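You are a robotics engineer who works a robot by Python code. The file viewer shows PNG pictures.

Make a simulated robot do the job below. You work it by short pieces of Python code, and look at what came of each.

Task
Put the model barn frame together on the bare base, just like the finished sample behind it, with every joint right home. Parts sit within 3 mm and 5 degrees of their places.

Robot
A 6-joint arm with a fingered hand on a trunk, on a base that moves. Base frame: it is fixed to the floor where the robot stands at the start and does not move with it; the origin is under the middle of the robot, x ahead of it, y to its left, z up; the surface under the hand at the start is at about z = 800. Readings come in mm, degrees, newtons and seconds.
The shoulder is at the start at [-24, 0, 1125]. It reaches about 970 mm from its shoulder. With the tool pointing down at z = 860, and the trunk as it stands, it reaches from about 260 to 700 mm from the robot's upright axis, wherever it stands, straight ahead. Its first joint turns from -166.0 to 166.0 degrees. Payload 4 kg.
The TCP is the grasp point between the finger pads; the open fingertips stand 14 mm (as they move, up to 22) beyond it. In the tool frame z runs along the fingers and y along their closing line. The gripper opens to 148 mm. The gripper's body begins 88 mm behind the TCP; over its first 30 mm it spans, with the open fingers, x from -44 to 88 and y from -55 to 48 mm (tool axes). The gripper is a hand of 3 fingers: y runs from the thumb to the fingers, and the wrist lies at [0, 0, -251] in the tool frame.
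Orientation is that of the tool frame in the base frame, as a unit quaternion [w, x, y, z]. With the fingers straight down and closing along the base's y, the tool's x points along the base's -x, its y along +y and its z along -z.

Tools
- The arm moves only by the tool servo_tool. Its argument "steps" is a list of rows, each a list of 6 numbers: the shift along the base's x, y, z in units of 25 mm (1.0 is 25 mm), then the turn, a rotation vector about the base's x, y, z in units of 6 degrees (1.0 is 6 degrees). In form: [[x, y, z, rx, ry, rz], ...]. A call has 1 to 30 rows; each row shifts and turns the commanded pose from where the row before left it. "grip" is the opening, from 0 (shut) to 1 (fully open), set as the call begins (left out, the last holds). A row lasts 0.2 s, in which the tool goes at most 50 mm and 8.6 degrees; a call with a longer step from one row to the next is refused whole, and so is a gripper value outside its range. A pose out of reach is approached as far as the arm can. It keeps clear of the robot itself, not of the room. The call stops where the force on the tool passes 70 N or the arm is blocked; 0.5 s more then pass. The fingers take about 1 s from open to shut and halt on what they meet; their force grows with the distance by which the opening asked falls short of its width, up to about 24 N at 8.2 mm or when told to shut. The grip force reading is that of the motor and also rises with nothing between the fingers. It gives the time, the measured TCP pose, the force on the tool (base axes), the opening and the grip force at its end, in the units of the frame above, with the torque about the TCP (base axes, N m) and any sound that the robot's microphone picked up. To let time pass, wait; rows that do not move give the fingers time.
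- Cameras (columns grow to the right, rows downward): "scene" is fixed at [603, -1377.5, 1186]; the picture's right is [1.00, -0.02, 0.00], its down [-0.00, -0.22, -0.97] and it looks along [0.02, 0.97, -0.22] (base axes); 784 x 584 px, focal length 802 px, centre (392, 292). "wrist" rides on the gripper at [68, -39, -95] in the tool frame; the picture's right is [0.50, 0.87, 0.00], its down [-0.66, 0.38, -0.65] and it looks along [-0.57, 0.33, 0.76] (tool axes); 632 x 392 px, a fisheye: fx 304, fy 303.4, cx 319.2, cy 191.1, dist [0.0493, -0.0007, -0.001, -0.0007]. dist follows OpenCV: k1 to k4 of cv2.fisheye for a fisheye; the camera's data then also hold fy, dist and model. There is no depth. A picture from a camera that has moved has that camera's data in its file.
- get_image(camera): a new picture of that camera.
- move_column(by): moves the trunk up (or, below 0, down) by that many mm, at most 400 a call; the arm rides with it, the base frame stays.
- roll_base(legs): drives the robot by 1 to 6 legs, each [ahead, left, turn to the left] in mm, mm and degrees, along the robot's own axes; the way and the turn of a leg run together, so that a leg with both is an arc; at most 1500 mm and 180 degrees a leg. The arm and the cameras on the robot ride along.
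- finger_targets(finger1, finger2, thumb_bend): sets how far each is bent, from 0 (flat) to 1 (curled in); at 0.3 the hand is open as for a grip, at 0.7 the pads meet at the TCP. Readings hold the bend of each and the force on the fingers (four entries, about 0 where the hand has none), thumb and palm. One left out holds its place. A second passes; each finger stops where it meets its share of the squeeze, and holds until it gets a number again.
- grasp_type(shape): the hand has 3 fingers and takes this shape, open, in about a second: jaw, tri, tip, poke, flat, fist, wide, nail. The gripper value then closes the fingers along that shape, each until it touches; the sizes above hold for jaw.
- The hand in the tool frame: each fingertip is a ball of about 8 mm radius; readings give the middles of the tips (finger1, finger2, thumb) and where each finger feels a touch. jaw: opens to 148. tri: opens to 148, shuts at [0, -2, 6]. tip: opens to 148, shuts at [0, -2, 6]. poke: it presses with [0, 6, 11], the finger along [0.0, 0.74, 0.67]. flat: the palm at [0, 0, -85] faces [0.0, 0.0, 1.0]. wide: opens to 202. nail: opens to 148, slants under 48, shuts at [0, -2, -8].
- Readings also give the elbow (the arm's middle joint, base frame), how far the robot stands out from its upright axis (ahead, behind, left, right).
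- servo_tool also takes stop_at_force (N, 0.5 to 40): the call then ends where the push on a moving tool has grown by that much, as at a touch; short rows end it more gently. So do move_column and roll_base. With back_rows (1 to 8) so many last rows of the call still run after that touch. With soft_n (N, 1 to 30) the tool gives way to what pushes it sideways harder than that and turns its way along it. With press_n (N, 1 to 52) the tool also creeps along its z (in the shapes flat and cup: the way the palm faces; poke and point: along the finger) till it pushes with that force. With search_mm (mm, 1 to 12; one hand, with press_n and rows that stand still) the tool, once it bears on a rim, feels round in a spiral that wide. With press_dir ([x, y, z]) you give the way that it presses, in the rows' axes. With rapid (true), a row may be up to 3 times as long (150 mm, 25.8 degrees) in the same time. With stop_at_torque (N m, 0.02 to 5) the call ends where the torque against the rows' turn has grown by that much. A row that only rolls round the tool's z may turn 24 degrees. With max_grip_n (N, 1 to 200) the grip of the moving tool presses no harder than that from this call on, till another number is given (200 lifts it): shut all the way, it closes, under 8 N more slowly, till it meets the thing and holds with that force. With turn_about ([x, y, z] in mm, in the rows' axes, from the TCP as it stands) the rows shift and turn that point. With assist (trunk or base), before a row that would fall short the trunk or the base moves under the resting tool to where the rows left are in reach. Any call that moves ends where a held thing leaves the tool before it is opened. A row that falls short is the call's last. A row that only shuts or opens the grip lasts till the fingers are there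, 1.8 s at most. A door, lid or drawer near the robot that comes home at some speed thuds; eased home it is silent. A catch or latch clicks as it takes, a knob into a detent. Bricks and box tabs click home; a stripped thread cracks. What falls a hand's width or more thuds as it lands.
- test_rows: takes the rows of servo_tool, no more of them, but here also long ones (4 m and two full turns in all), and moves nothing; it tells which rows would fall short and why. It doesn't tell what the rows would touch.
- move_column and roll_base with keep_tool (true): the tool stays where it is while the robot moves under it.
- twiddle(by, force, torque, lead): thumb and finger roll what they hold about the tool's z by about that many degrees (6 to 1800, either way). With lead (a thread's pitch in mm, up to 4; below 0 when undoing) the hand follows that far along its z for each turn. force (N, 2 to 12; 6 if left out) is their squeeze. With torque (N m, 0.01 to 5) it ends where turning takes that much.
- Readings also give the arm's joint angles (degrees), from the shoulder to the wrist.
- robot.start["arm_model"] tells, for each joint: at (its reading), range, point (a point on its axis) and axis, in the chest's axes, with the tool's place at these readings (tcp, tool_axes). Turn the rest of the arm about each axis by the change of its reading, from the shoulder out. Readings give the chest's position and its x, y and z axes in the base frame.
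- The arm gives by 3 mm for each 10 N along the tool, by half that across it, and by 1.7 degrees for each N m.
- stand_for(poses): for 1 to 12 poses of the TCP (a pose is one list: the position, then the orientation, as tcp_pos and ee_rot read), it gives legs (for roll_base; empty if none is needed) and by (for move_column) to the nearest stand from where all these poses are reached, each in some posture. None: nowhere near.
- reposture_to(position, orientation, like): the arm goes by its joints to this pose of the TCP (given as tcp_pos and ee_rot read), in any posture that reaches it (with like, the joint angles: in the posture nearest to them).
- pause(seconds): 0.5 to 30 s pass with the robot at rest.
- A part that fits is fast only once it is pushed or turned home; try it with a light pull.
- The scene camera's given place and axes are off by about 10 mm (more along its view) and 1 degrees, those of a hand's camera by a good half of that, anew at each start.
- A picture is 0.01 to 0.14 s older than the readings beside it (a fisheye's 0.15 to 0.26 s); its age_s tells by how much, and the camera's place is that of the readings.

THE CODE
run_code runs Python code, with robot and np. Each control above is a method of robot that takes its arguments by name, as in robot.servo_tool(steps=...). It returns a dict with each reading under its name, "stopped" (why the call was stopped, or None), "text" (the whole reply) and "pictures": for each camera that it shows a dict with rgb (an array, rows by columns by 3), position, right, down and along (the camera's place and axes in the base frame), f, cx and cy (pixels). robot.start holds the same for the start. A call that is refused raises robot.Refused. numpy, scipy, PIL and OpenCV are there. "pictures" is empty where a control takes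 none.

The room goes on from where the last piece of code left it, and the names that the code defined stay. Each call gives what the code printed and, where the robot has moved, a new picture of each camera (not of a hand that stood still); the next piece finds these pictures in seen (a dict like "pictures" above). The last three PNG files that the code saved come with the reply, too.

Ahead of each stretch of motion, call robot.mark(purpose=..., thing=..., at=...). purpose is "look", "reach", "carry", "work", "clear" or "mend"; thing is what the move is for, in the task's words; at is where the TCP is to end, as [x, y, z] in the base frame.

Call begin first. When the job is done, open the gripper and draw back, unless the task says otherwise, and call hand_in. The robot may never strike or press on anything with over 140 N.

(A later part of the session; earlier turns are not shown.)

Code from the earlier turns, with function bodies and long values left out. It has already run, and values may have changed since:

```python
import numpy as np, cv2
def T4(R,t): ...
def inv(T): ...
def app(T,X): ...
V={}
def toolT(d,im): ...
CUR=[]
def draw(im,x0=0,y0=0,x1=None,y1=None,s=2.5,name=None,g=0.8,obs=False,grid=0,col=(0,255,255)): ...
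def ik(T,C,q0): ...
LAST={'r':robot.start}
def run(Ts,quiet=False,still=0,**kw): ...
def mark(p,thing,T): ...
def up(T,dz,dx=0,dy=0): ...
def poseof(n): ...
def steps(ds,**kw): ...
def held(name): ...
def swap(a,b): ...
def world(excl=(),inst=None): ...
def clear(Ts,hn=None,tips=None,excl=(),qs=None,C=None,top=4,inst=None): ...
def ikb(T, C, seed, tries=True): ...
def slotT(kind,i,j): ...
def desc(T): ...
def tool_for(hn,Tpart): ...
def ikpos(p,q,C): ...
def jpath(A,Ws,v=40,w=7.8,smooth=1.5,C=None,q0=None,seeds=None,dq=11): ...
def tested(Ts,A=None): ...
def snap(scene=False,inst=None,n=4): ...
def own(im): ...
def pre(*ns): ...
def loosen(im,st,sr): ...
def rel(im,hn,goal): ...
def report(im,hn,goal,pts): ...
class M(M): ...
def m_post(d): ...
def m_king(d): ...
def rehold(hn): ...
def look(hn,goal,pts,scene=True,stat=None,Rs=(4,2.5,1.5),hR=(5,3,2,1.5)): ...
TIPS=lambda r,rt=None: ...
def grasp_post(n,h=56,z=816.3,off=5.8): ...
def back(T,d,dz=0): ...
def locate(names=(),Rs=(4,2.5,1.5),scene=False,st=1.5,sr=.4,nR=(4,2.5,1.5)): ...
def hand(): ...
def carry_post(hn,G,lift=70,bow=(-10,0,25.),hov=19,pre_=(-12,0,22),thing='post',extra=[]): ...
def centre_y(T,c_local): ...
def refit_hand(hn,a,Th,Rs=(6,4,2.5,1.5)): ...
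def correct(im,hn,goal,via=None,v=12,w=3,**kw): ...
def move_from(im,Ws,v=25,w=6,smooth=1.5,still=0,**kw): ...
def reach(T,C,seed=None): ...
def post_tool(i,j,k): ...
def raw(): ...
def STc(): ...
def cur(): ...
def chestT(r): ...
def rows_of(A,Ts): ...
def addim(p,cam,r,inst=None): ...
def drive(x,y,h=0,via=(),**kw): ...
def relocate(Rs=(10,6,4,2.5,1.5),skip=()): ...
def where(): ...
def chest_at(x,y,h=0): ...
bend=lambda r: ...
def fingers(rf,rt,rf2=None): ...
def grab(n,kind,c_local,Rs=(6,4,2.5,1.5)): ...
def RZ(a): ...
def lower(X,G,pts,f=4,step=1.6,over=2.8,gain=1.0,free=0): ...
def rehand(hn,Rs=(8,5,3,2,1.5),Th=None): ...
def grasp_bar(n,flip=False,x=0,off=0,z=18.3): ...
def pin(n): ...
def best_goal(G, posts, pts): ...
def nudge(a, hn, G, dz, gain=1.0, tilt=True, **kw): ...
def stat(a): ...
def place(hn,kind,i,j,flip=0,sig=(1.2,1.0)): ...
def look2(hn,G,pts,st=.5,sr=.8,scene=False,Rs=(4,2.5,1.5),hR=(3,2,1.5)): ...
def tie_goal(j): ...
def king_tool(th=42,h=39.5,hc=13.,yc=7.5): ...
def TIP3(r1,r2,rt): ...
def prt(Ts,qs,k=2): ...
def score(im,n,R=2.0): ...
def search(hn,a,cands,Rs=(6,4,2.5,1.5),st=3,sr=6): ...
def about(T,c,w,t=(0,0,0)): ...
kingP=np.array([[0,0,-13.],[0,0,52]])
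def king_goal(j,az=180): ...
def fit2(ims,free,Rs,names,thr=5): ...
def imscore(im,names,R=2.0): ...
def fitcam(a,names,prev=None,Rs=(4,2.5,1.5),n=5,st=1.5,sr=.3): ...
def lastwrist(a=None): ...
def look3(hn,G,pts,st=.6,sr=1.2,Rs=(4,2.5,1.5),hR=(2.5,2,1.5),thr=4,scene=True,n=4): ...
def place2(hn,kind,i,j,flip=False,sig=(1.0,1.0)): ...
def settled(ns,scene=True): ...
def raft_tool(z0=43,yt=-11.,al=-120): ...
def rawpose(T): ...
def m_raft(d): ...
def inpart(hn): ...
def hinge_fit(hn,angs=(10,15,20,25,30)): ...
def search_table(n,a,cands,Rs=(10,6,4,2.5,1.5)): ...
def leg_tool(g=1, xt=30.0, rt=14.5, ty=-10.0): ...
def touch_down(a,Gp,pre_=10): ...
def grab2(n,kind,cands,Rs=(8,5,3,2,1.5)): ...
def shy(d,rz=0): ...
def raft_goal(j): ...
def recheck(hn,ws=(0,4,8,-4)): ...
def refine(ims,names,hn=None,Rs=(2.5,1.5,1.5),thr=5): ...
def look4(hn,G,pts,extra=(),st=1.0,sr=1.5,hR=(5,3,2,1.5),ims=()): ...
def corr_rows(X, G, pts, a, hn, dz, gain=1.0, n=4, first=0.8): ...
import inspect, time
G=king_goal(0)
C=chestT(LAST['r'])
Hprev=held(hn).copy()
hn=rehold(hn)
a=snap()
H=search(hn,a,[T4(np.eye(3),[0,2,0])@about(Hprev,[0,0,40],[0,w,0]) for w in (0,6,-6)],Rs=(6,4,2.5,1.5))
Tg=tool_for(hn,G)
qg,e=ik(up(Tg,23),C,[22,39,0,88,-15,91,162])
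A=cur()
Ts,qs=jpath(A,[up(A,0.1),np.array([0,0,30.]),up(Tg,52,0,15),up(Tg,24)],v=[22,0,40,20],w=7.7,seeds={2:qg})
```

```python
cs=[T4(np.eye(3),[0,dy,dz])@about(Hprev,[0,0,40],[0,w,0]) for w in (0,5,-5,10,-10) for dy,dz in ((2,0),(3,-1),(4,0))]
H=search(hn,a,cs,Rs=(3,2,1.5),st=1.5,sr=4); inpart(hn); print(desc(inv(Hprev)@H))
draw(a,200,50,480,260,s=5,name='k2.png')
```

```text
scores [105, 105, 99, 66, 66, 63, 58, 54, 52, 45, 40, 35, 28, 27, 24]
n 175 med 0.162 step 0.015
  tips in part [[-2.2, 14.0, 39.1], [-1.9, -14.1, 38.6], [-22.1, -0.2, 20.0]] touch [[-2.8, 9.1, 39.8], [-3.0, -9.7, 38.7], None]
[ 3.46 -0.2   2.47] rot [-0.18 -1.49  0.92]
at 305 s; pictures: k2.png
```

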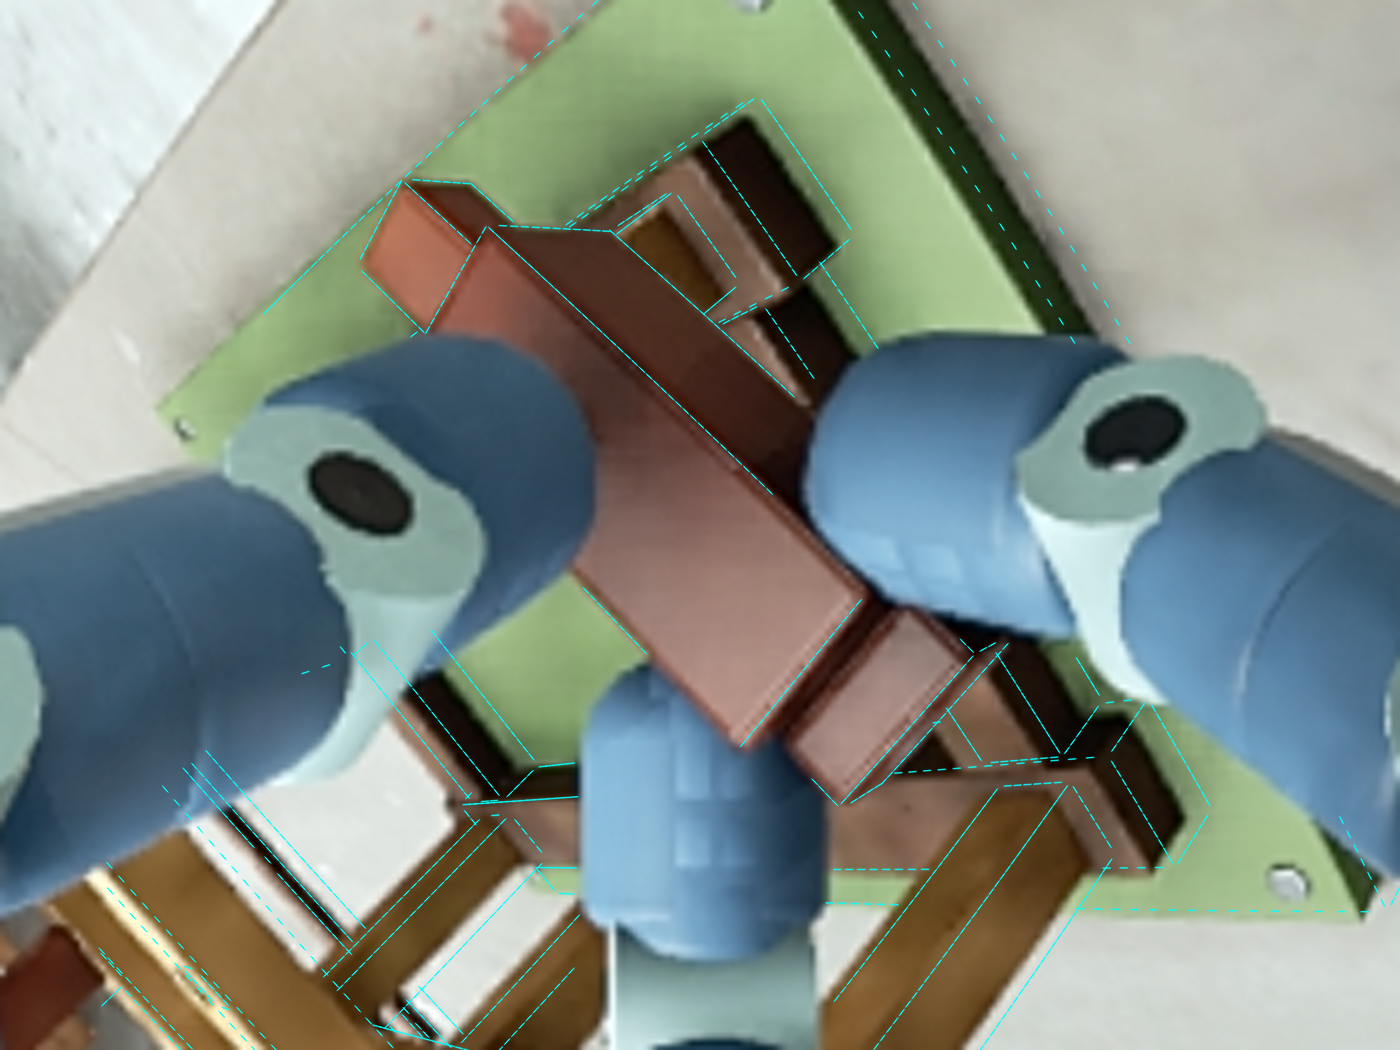

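```python
Tg=tool_for(hn,G); qg,e=ik(up(Tg,23),C,[22,39,0,88,-15,91,162]); print(qg.round(),e)
A=cur()
Ts,qs=jpath(A,[up(A,0.1),np.array([0,0,34.]),up(Tg,52,0,15),up(Tg,23)],v=[22,0,40,20],w=7.8,seeds={2:qg})
c=clear(Ts,hn,qs=qs[:,:7],excl=[hn],top=6); ok=tested(Ts)
if ok and c>8:
    r=run(Ts,still=2); hand()
    hn,a,b,X=look3(hn,G,kingP,st=1.2,sr=2.5,hR=(4,2.5,2,1.5))
    draw(a,200,20,480,230,s=5,name='k2.png')
```

```text
[ 22.  36.   0.  89. -16.  92. 161.] 2.5926511209062357e-13
  rows 27 min [-20.  18.   0.  89. -35.  59.  34.] max [ 22.  36.   0. 129. -16.  94. 162.] end [ 22.  36.   0.  89. -16.  92. 161.]
  clear: Btie00-held 10.0 @26, Bplate-10-held 24.2 @3, Btie00-th1 30.3 @26, Bpost-11-held 31.2 @10, Bpost10-th1 39.2 @26, Bplate-10-f22 39.9 @3
  test: every row is in reach
t 310.9 stop None tcp [507.2, 48.7, 1002.8] F [0.3, -0.4, -0.6] Tq [0.01, -0.02, -0.02] grip 16.2 12.0
  bend [0.64, 0.65, 0.64] forces [12.3, 12.4, 0.1, 0.0, 0.0, 0.1] tips [[14.6, 8.1, 8.7], [-13.5, 8.1, 8.3], [0.2, -19.4, 6.6]] touch [[10.2, 8.8, 8.0], [-8.8, 8.0, 8.3], None]
n 1089 med 0.249 step 0.001
  cam scores [685, 685, 684, 684] [ 0.16  1.71  0.17 -0.11  0.06  0.19]
n 144 med 0.172 step 0.009
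  rel [ 2.1  -0.59 23.44] rot [-0.09 -0.1  -0.54]  pts [[2.12, -0.61, 23.44], [2.01, -0.51, 23.44]]
  moved in hand [-0.21  0.08  0.07] rot [-0.01  0.27 -0.43]
at 311 s; pictures: scene, wrist, k2.png
```

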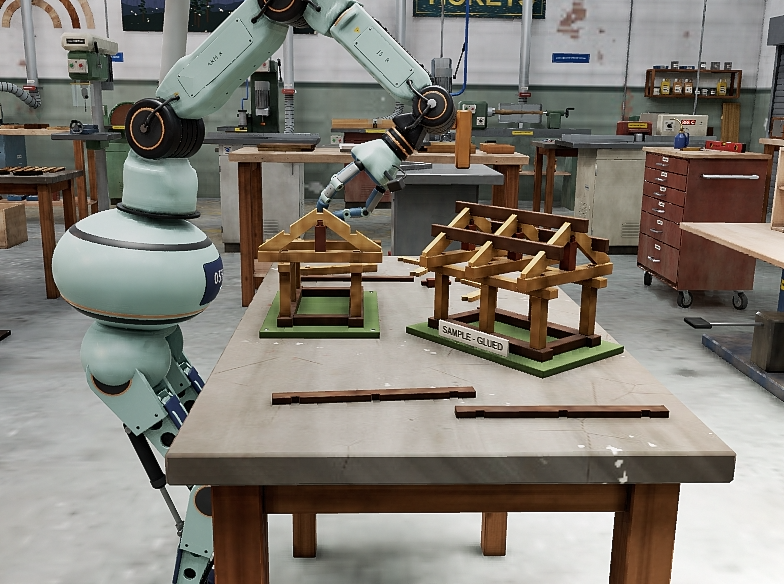

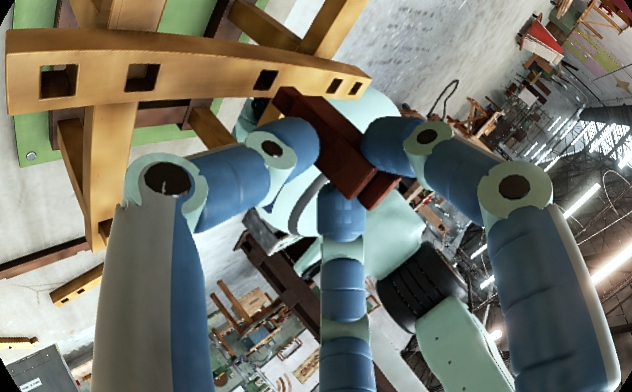

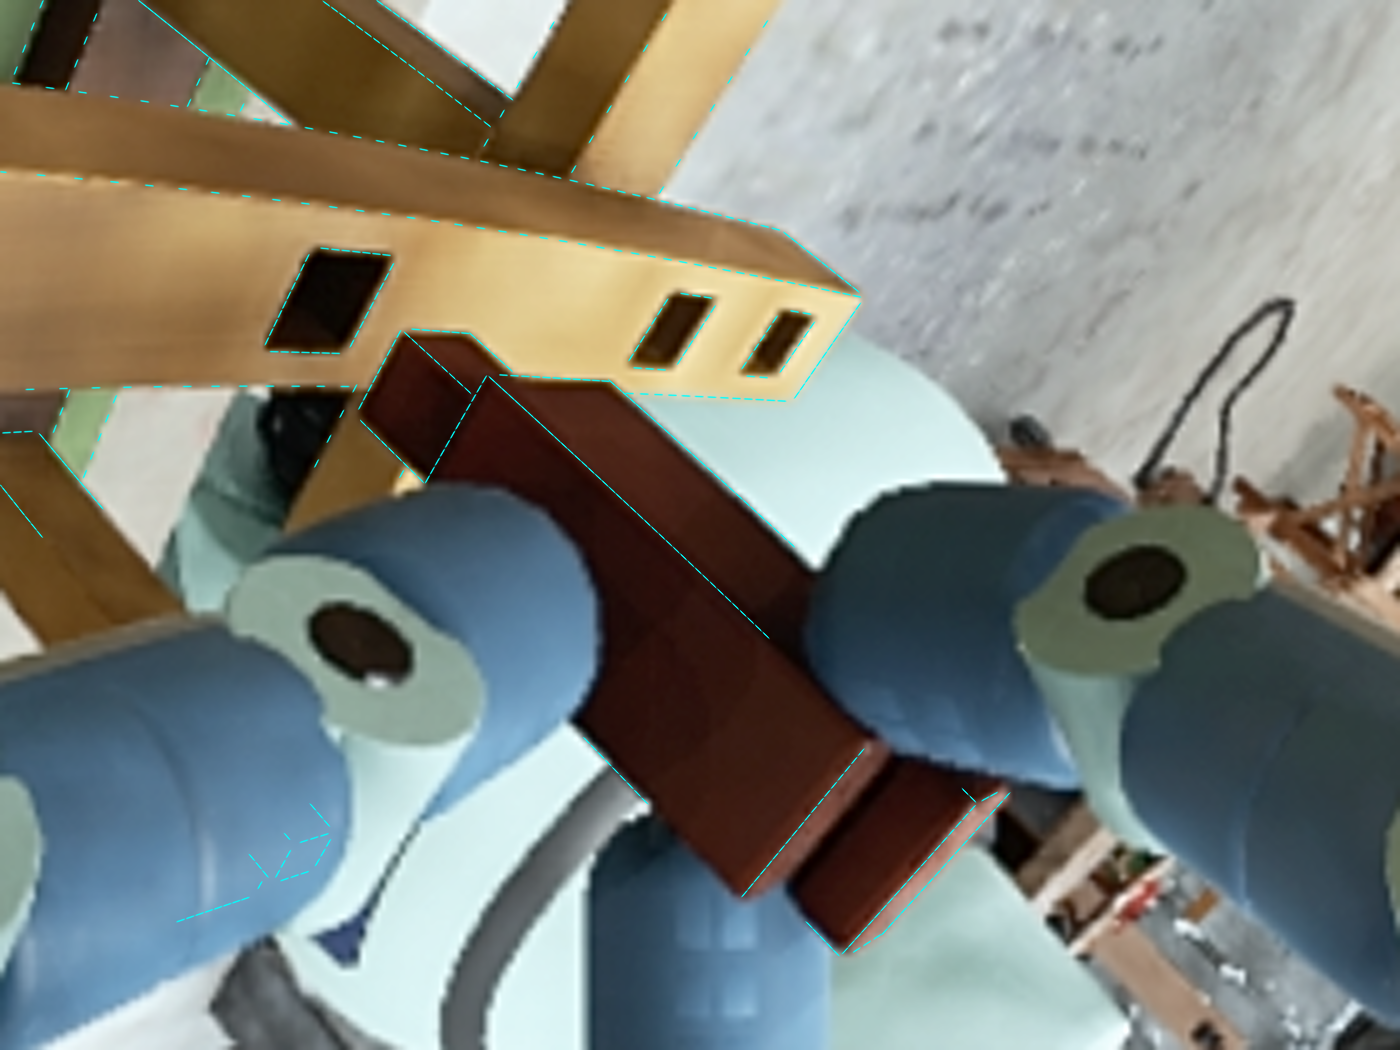

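```python
r=nudge(a,hn,G,15.5)
hn,a,b,X=look3(hn,G,kingP)
draw(a,200,20,400,170,s=6,name='k2.png')
```

```text
t 311.8 stop None tcp [508.1, 50.2, 993.6] F [0.4, 0.2, -1.0] Tq [-0.02, -0.01, 0.0] grip 16.2 13.0
n 1040 med 0.276 step 0.005
  cam scores [609, 608, 607, 607] [ 0.53  1.56 -0.68 -0.03  0.02  0.11]
n 157 med 0.206 step 0.007
  rel [-0.31 -0.08 15.35] rot [ 0.3  -0.23  0.07]  pts [[-0.26, -0.01, 15.35], [-0.53, -0.35, 15.35]]
  moved in hand [ 0.15 -0.07 -0.01] rot [-0.15 -0.2   0.05]
at 312 s; pictures: scene, wrist, k2.png
```

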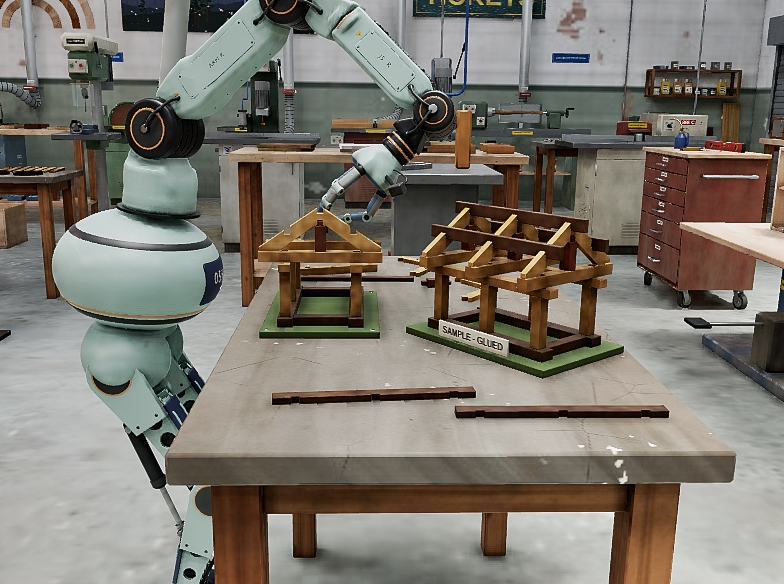

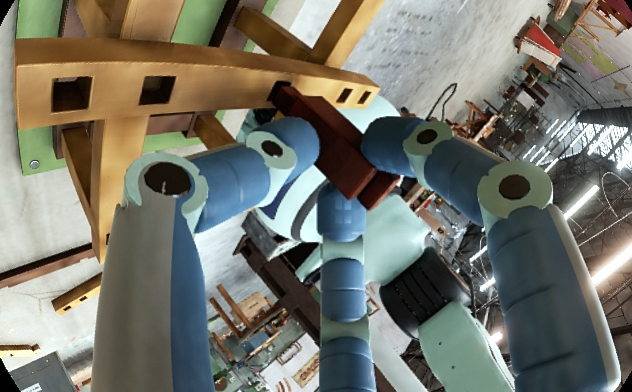

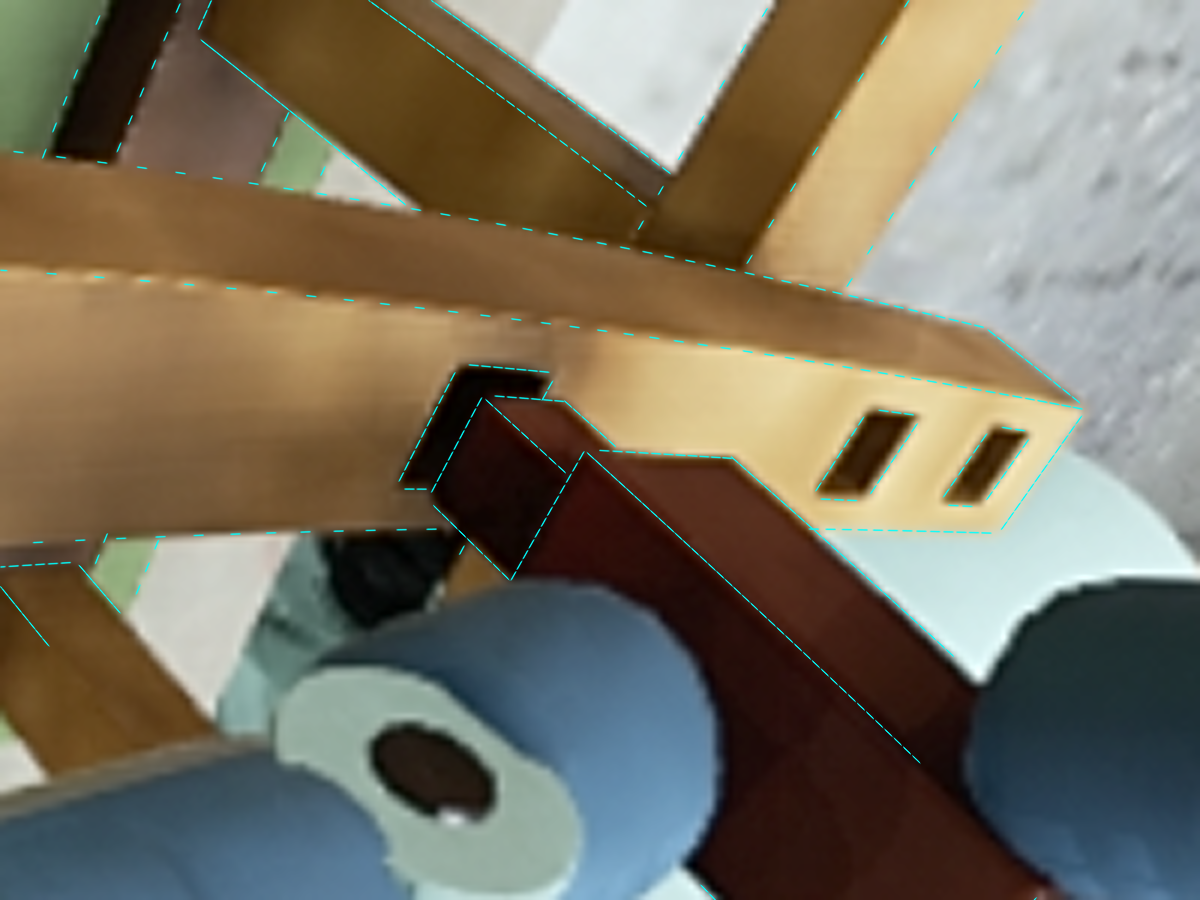

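```python
r=lower(X,G,kingP,f=3,over=0.3); hand()
r=steps([[0,0,0]]*2)
hn,a,b,X=look3(hn,G,kingP)
draw(a,200,20,400,170,s=6,name='k2.png')
```

```text
t 314.5 stop None tcp [509.7, 50.0, 977.2] F [0.3, 0.9, 2.0] Tq [0.02, 0.04, -0.01] grip 17.0 12.7
  bend [0.64, 0.65, 0.64] forces [12.6, 12.6, 0.1, 0.0, 0.0, 0.0] tips [[14.7, 9.2, 7.2], [-12.7, 9.4, 7.9], [0.2, -19.4, 6.6]] touch [[10.3, 8.6, 7.9], [-8.5, 7.9, 7.9], None]
t 314.9 stop None tcp [509.7, 50.0, 977.2] F [0.3, 0.5, 2.6] Tq [-0.02, 0.04, 0.03] grip 17.0 12.7
n 1021 med 0.306 step 0.03
  cam scores [522, 516, 515, 515] [ 0.31  2.2  -0.4  -0.15 -0.03  0.17]
n 112 med 0.19 step 0.007
  rel [-0.5  -0.08 -1.26] rot [-0.05 -1.1   0.19]  pts [[-0.25, -0.09, -1.26], [-1.5, -0.03, -1.27]]
  moved in hand [-0.08  0.11 -0.54] rot [-0.29 -0.67  0.13]
at 315 s; pictures: scene, wrist, k2.png
```

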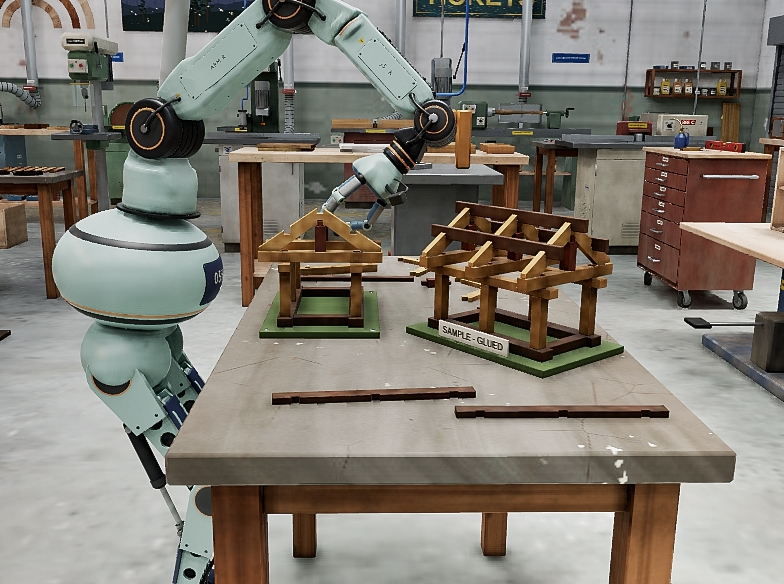

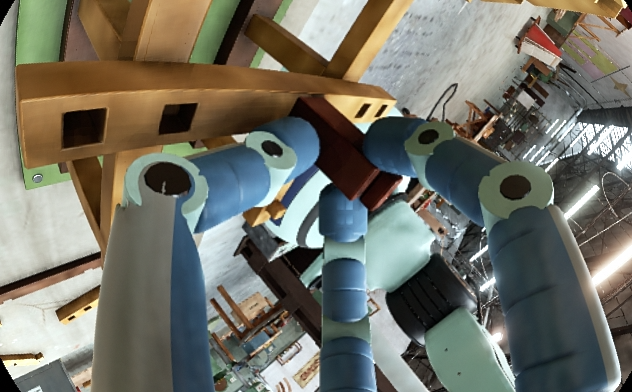

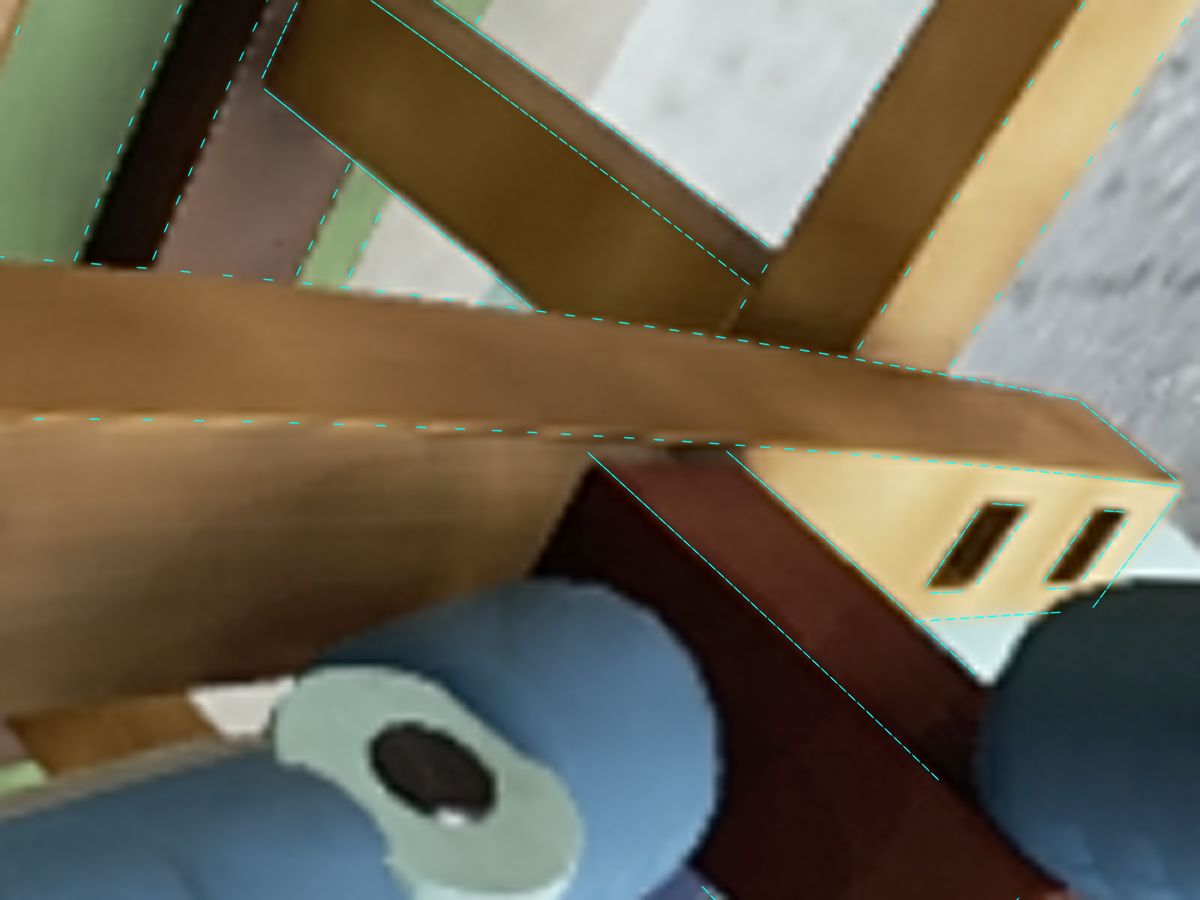

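```python
mark('clear','king post',cur())
fingers(26,19)
n=place2(hn,'king',0,0); pin(n); print(n)
pv=lastwrist(); a=snap(); fitcam(a,list(CUR),pv,n=3)
print('tips in king',app(inv(poseof(n))@toolT(V,a),LAST['r']['fingertips']).round(1).tolist())
draw(a,200,20,480,230,s=5,name='k2.png')
print(CUR)
```

```text
t 315.9 stop None tcp [509.5, 49.9, 976.7] F [-0.4, -0.2, 0.2] Tq [0.0, 0.02, 0.0] grip 24.7 0.0
  bend [0.6, 0.6, 0.64] forces [0.0, 0.0, 0.0, 0.1, 0.0, 0.1] tips [[23.0, 12.9, 6.5], [-23.7, 13.1, 7.0], [0.2, -19.4, 6.6]] touch None
Bking00
n 1185 med 0.357 step 0.003
  cam scores [571, 563, 530] [ 0.52  2.39 -0.18 -0.1  -0.05  0.22]
tips in king [[1.2, -21.8, 43.2], [-0.4, 24.8, 41.5], [22.4, 0.6, 18.6]]
['base', 'smp', 'Spost-1-1', 'Spost-10', 'Spost-11', 'Spost1-1', 'Spost10', 'Spost11', 'Splate-10', 'Splate10', 'Stie0-1', 'Stie00', 'Stie01', 'Sking0-1', 'Sking00', 'Sking01', 'Sraft0-1', 'Sraft00', 'Sraft01', 'Spurlin-10', 'Spurlin00', 'Spurlin10', 'Bpost1-1', 'Bpost11', 'Bpost10', 'Bpost-1-1', 'Bpost-10', 'Bpost-11', 'Bplate-10', 'Bplate10', 'Btie0-1', 'Btie00', 'T3', 'Bking0-1', 'Bking00', 'K3', 'U1', 'U2', 'U3', 'R1', 'R2', 'Braft0-1']
at 316 s; pictures: scene, wrist, k2.png
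```

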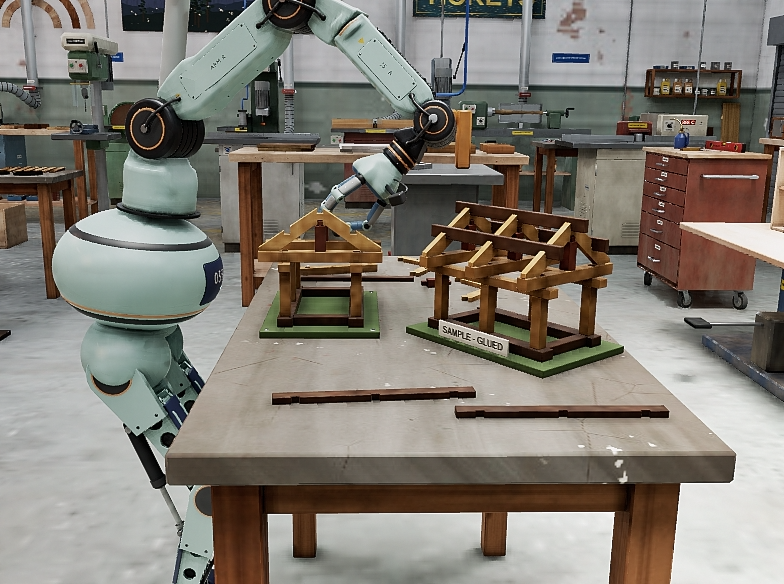

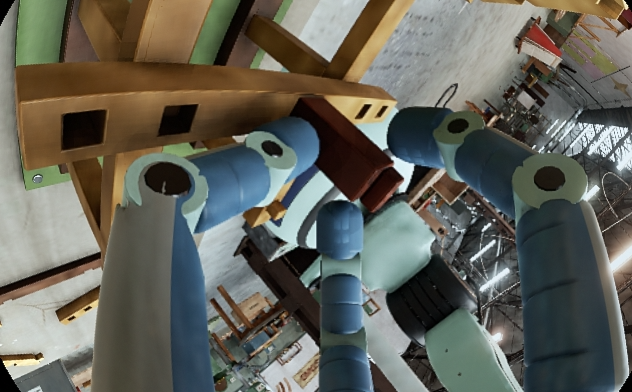

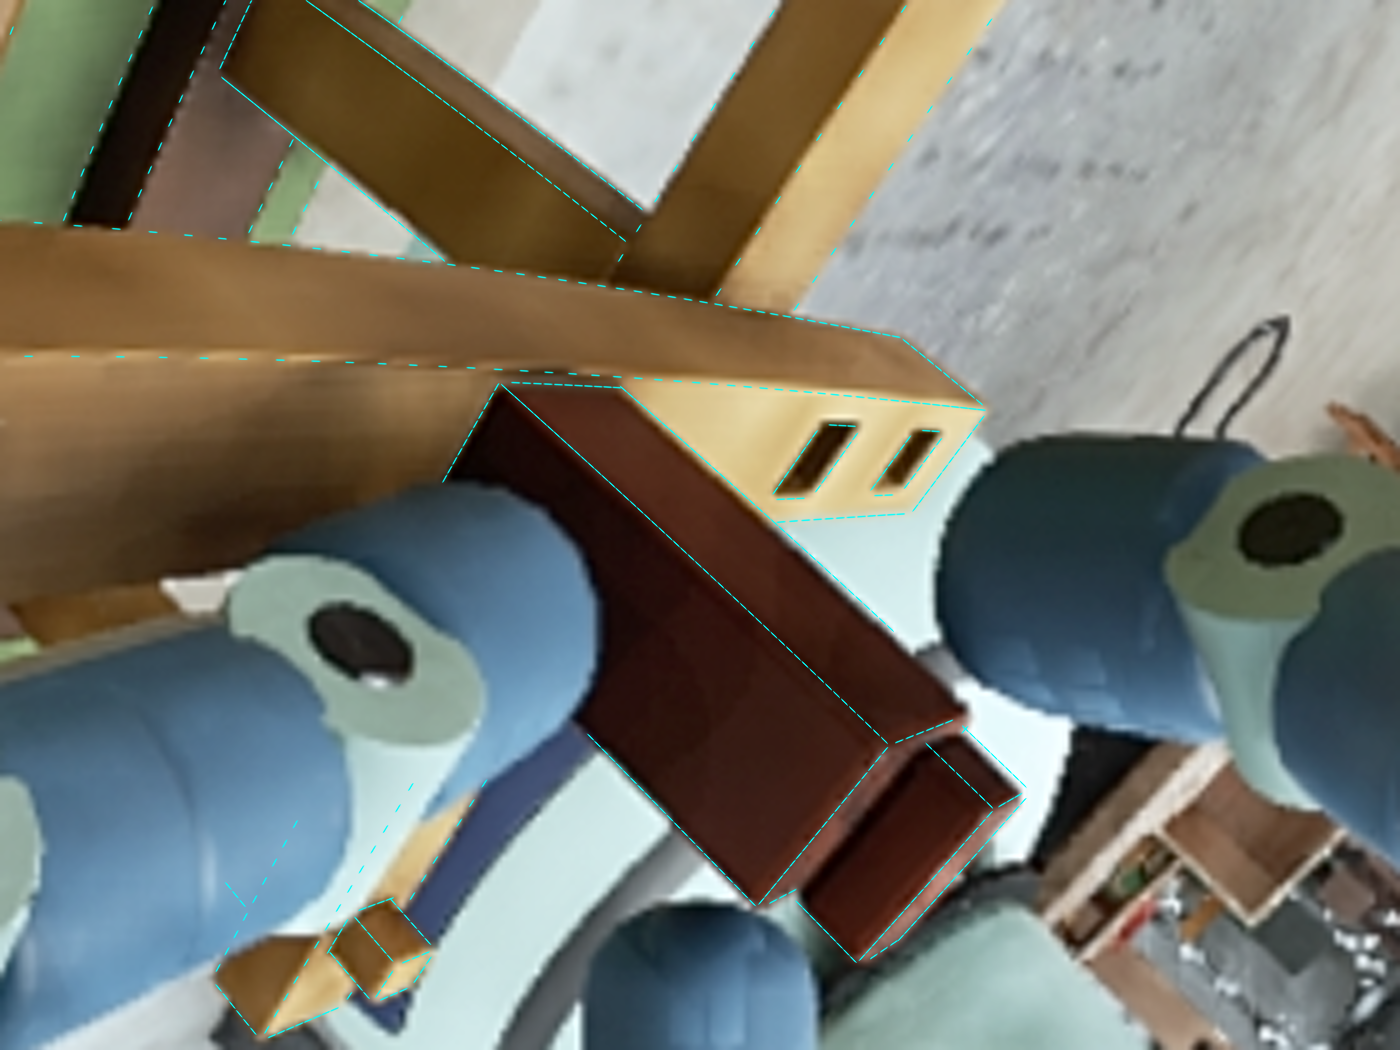

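```python
C=chestT(LAST['r']); print(C.round(2))
for R in ('R1','R2'):
    print(R,poseof(R).round(2)[:3].tolist())
    for g in (1,-1):
        L=leg_tool(g,30.,16.5,-10.3); Gp=poseof(R)@L
        print(' g',g,desc(Gp),'dist',np.hypot(*(Gp[:2,3]-[187.9,265.8])).round())
        try: print('   reach',reach(Gp,C))
        except Exception as e: print(e)
        clear([Gp],tips=TIPS(40,21.5),excl=[R,'table'],top=3)
for j in (0,1):
  for g in (1,-1):
    L=leg_tool(g,30.,16.5,-10.3)
    Gr=(raft_goal(0) if j==0 else up(raft_goal(0),0,-3.2,105))
    Tg=Gr@L; print('place',j,g,desc(Tg),reach(Tg,C), ik(Tg,C,[13,36,0,142,73,-85,41]))
```

```text
[[   0.99   -0.01    0.13  134.57]
 [   0.01    1.      0.    266.51]
 [  -0.13    0.      0.99 1126.93]
 [   0.      0.      0.      1.  ]]
R1 [[0.15, 0.0, 0.99, 662.37], [-0.99, 0.0, 0.15, 494.12], [0.0, -1.0, 0.0, 804.09]]
 g 1 [706.43 463.45 814.39] rot [152.46  95.69   0.  ] dist 555.0
   reach [[-20, 48, 0, 86, -4, 40, 49]]
  clear: table-f12 -0.2 @0, U3-f21 54.2 @0, R2-f21 66.2 @0
 g -1 [695.63 536.26 814.39] rot [ 72.27 164.85   0.  ] dist 575.0
   reach [[-26, 50, 0, 81, -5, 42, -12]]
  clear: table-f12 -0.2 @0, T3-th0 80.5 @0, U3-th0 136.8 @0
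R2 [[-0.01, 0.0, 1.0, 772.66], [-1.0, -0.0, -0.01, 261.94], [0.0, -1.0, 0.0, 804.09]]
 g 1 [811.56 224.93 814.39] rot [159.31  83.79   0.  ] dist 625.0
   reach [[4, 57, 0, 64, 1, 52, 30]]
  clear: table-f12 -0.2 @0, K3-th1 45.8 @0, smp-f21 95.3 @0
 g -1 [811.94 298.53 814.39] rot [ 84.63 158.87   0.  ] dist 625.0
   reach [[-3, 57, 0, 64, 0, 52, -31]]
  clear: table-f12 -0.2 @0, K3-th1 26.2 @0, U3-cam 106.6 @0
place 0 1 [457.98  56.55 978.7 ] rot [ 87.53 -25.64  28.01] [[-7, 44, 0, 139, 96, -90, 45], [-7, 44, 0, 139, -84, 90, -135]] (array([ -7.34,  44.13,   0.  , 139.14,  96.09, -89.82,  45.05]), np.float64(3.1929327734396734e-13))
place 0 -1 [531.56  58.55 978.7 ] rot [ 86.61  27.95 -25.59] [[-6, 44, 0, 127, -85, 91, 145], [-6, 44, 0, 127, 95, -91, -35]] (array([ -6.18,  44.43,   0.  , 126.91,  94.84, -90.9 , -35.25]), np.float64(3.800715254074128e-13))
place 1 1 [454.78 161.55 978.7 ] rot [ 87.53 -25.64  28.01] [[-26, 45, 0, 134, 114, -91, 41], [-26, 45, 0, 134, -66, 91, -139]] (array([-25.59,  44.65,   0.  , 134.42, 114.33, -90.55,  40.95]), np.float64(3.254812241998476e-13))
place 1 -1 [528.36 163.55 978.7 ] rot [ 86.61  27.95 -25.59] [[-21, 46, 0, 123, -70, 94, 142], [-21, 46, 0, 123, 110, -94, -38]] (array([-21.3 ,  45.54,   0.  , 122.72, 109.62, -94.16, -37.67]), np.float64(3.8744696454084955e-13))
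at 316 s; pictures: none, as the robot has not moved
```

```python
Lk=leg_tool(1,30.,16.5,-10.3); Gp=poseof('R2')@Lk; A=cur()
W1=up(back(A,30,0),12,0,-1.0); print(desc(A),desc(W1))
Ts,qs=jpath(A,[W1,np.array([0,35,70.]),up(Gp,55)],v=[16,0,45],w=7.8,seeds={2:[4,57,0,64,1,52,30]})
clear(Ts[:4],qs=qs[:4,:7],top=4); clear(Ts[4:],qs=qs[4:,:7],top=6); tested(Ts); prt(Ts,qs)
```

```text
[510.47  49.28 975.02] rot [100.36 -96.2  -40.41] [ 532.51   50.17 1007.28] rot [100.36 -96.2  -40.41]
  rows 23 min [  4.  30.   0.  65. -17.  56.  30.] max [ 21.  52.   0.  88.   1.  95. 162.] end [ 4. 52.  0. 65.  1. 56. 30.]
  clear: Bking00-f12 3.0 @0, Btie00-th1 8.6 @0, Bpost10-th1 17.0 @0, Bplate10-th1 26.8 @0
  clear: R2-f22 43.9 @18, Bking00-f12 45.8 @0, Btie00-th2 53.0 @0, table-f22 53.8 @18, Spurlin00-cam 57.2 @0, Bpost10-th2 61.7 @0
  test: every row is in reach
[[ 514   49  980  -74   -6  -68   21   38    0   88  -17   91  162]
 [ 531   51 1004  -73   -7  -68   21   38    0   84  -16   95  161]
 [ 555   75 1017  -66  -10  -74   17   35    0   84  -15   93  151]
 [ 581  100 1023  -57  -13  -81   14   32    0   84  -13   89  139]
 [ 607  124 1025  -48  -14  -86   12   31    0   84  -12   85  126]
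 [ 634  146 1022  -40  -13  -91    9   30    0   83  -10   81  114]
 [ 663  167 1012  -31  -12  -94    7   31    0   82   -8   77  100]
 [ 693  185  997  -24  -10  -97    6   33    0   80   -7   73   86]
 [ 724  200  973  -17   -7  -98    5   37    0   77   -5   68   72]
 [ 756  212  942  -11   -5  -99    4   41    0   73   -3   64   57]
 [ 789  221  901   -4   -2 -100    4   47    0   69   -1   59   41]
 [ 812  225  869    0    0 -100    4   52    0   65    1   56   30]]
at 316 s; pictures: scene, wrist
```

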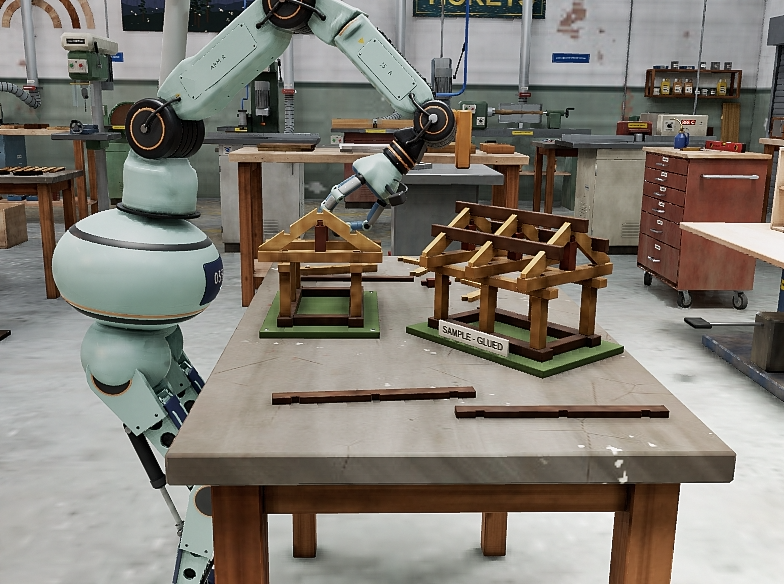

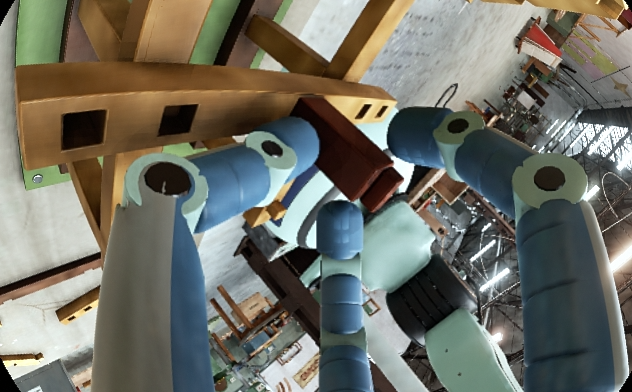

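```python
Ts,qs=jpath(A,[W1,np.array([0,35,75.]),up(Gp,60),up(Gp,32)],v=[16,0,45,25],w=7.8,seeds={2:[4,57,0,64,1,52,30]})
c=clear(Ts[4:],qs=qs[4:,:7],top=6); ok=tested(Ts)
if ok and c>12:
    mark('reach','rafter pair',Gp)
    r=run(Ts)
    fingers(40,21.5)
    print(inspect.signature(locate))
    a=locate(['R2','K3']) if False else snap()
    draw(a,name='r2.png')
```

```text
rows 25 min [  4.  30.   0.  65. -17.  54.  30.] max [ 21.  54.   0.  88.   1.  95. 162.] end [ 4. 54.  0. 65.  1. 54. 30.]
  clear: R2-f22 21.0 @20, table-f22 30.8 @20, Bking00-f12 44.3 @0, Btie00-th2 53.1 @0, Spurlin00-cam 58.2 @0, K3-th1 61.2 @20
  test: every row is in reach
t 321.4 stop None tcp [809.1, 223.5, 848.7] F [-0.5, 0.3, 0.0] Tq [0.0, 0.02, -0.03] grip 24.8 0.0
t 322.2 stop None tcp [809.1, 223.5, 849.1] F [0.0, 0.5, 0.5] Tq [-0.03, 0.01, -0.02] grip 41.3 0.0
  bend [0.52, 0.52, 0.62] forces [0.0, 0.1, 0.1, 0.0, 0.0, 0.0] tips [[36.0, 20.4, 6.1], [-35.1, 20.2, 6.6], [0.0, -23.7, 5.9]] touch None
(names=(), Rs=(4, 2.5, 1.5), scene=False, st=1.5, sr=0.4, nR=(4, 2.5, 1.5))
at 322 s; pictures: scene, wrist, r2.png
```

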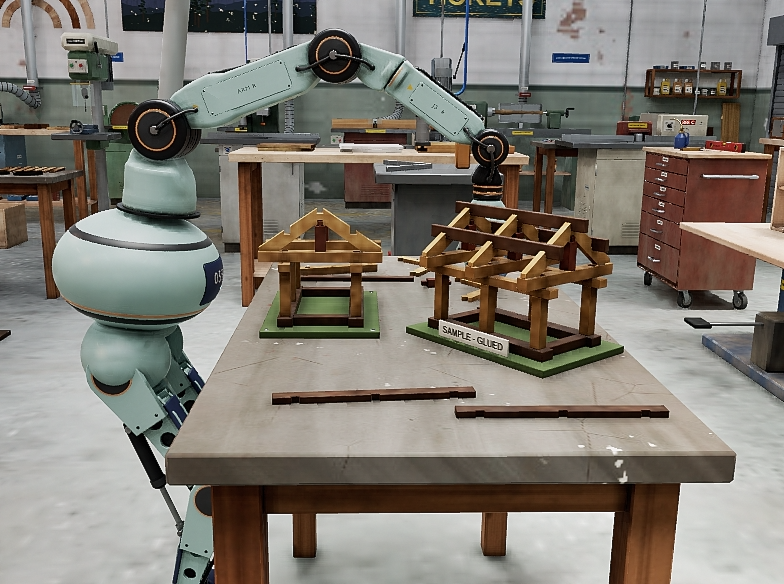

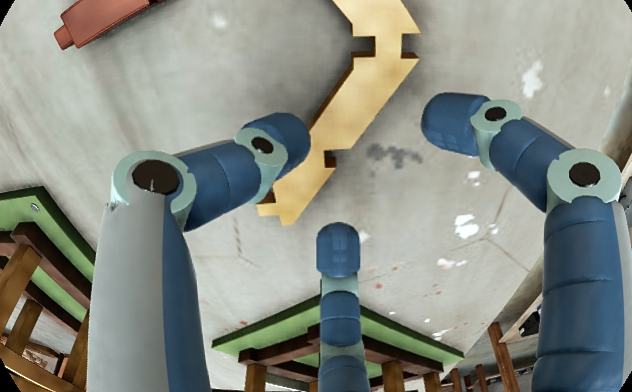

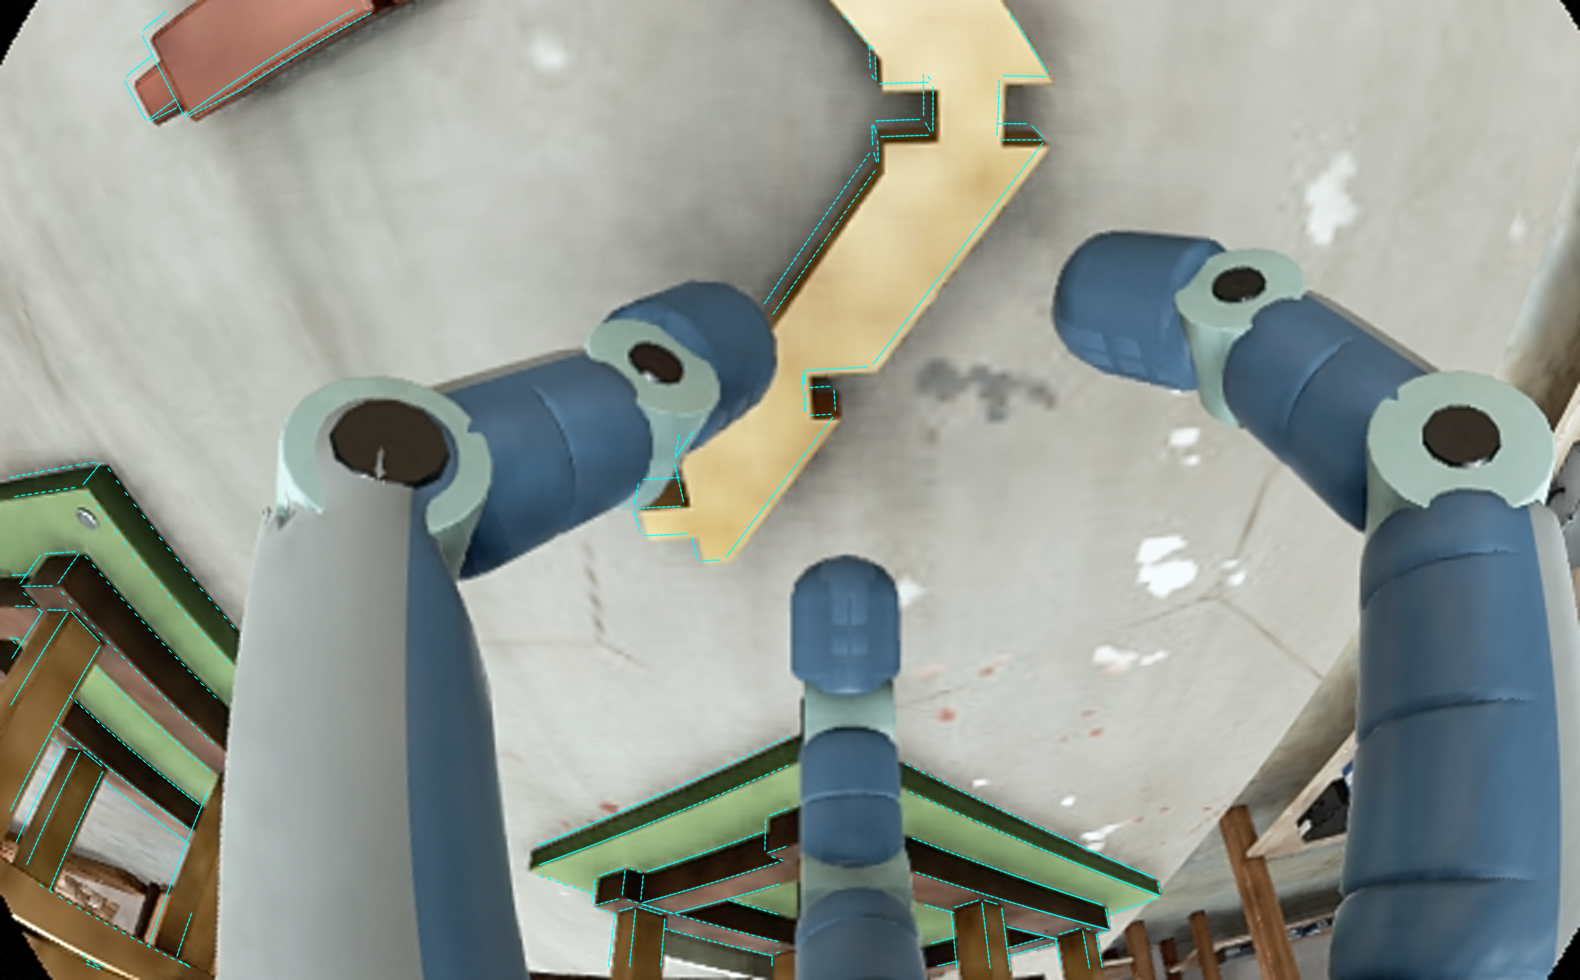

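```python
old={k:V[k] for k in ('R2.x','R2.y','R2.a','K3.x','K3.y','K3.a')}
a=locate(['R2','K3'],Rs=(5,3,2,1.5),nR=(5,3,2,1.5))
print({k:(round(V[k],2),round(V[k]-old[k],2)) for k in old}); print(desc(toolT(V,a)))
draw(a,name='r2.png')
```

```text
n 1015 med 0.118 step 0.0
im187.0=0.84(0.09)  im187.1=-1.12(0.19)  im187.2=-0.78(0.19)  im187.3=0.12(0.02)  im187.4=0.06(0.04)  im187.5=0.10(0.03)
n 438 med 0.15 step 0.01
K3.x=718.69(0.08)  K3.y=296.22(0.07)  K3.a=10.50(0.18)  R2.x=773.28(0.04)  R2.y=261.79(0.04)  R2.a=-90.25(0.04)
{'R2.x': (np.float64(773.28), np.float64(0.61)), 'R2.y': (np.float64(261.79), np.float64(-0.14)), 'R2.a': (np.float64(-90.25), np.float64(0.05)), 'K3.x': (np.float64(718.69), np.float64(0.11)), 'K3.y': (np.float64(296.22), np.float64(-0.04)), 'K3.a': (np.float64(10.5), np.float64(-0.31))}
[809.46 224.89 848.  ] rot [-159.21  -83.58    0.56]
at 322 s; pictures: r2.png
```

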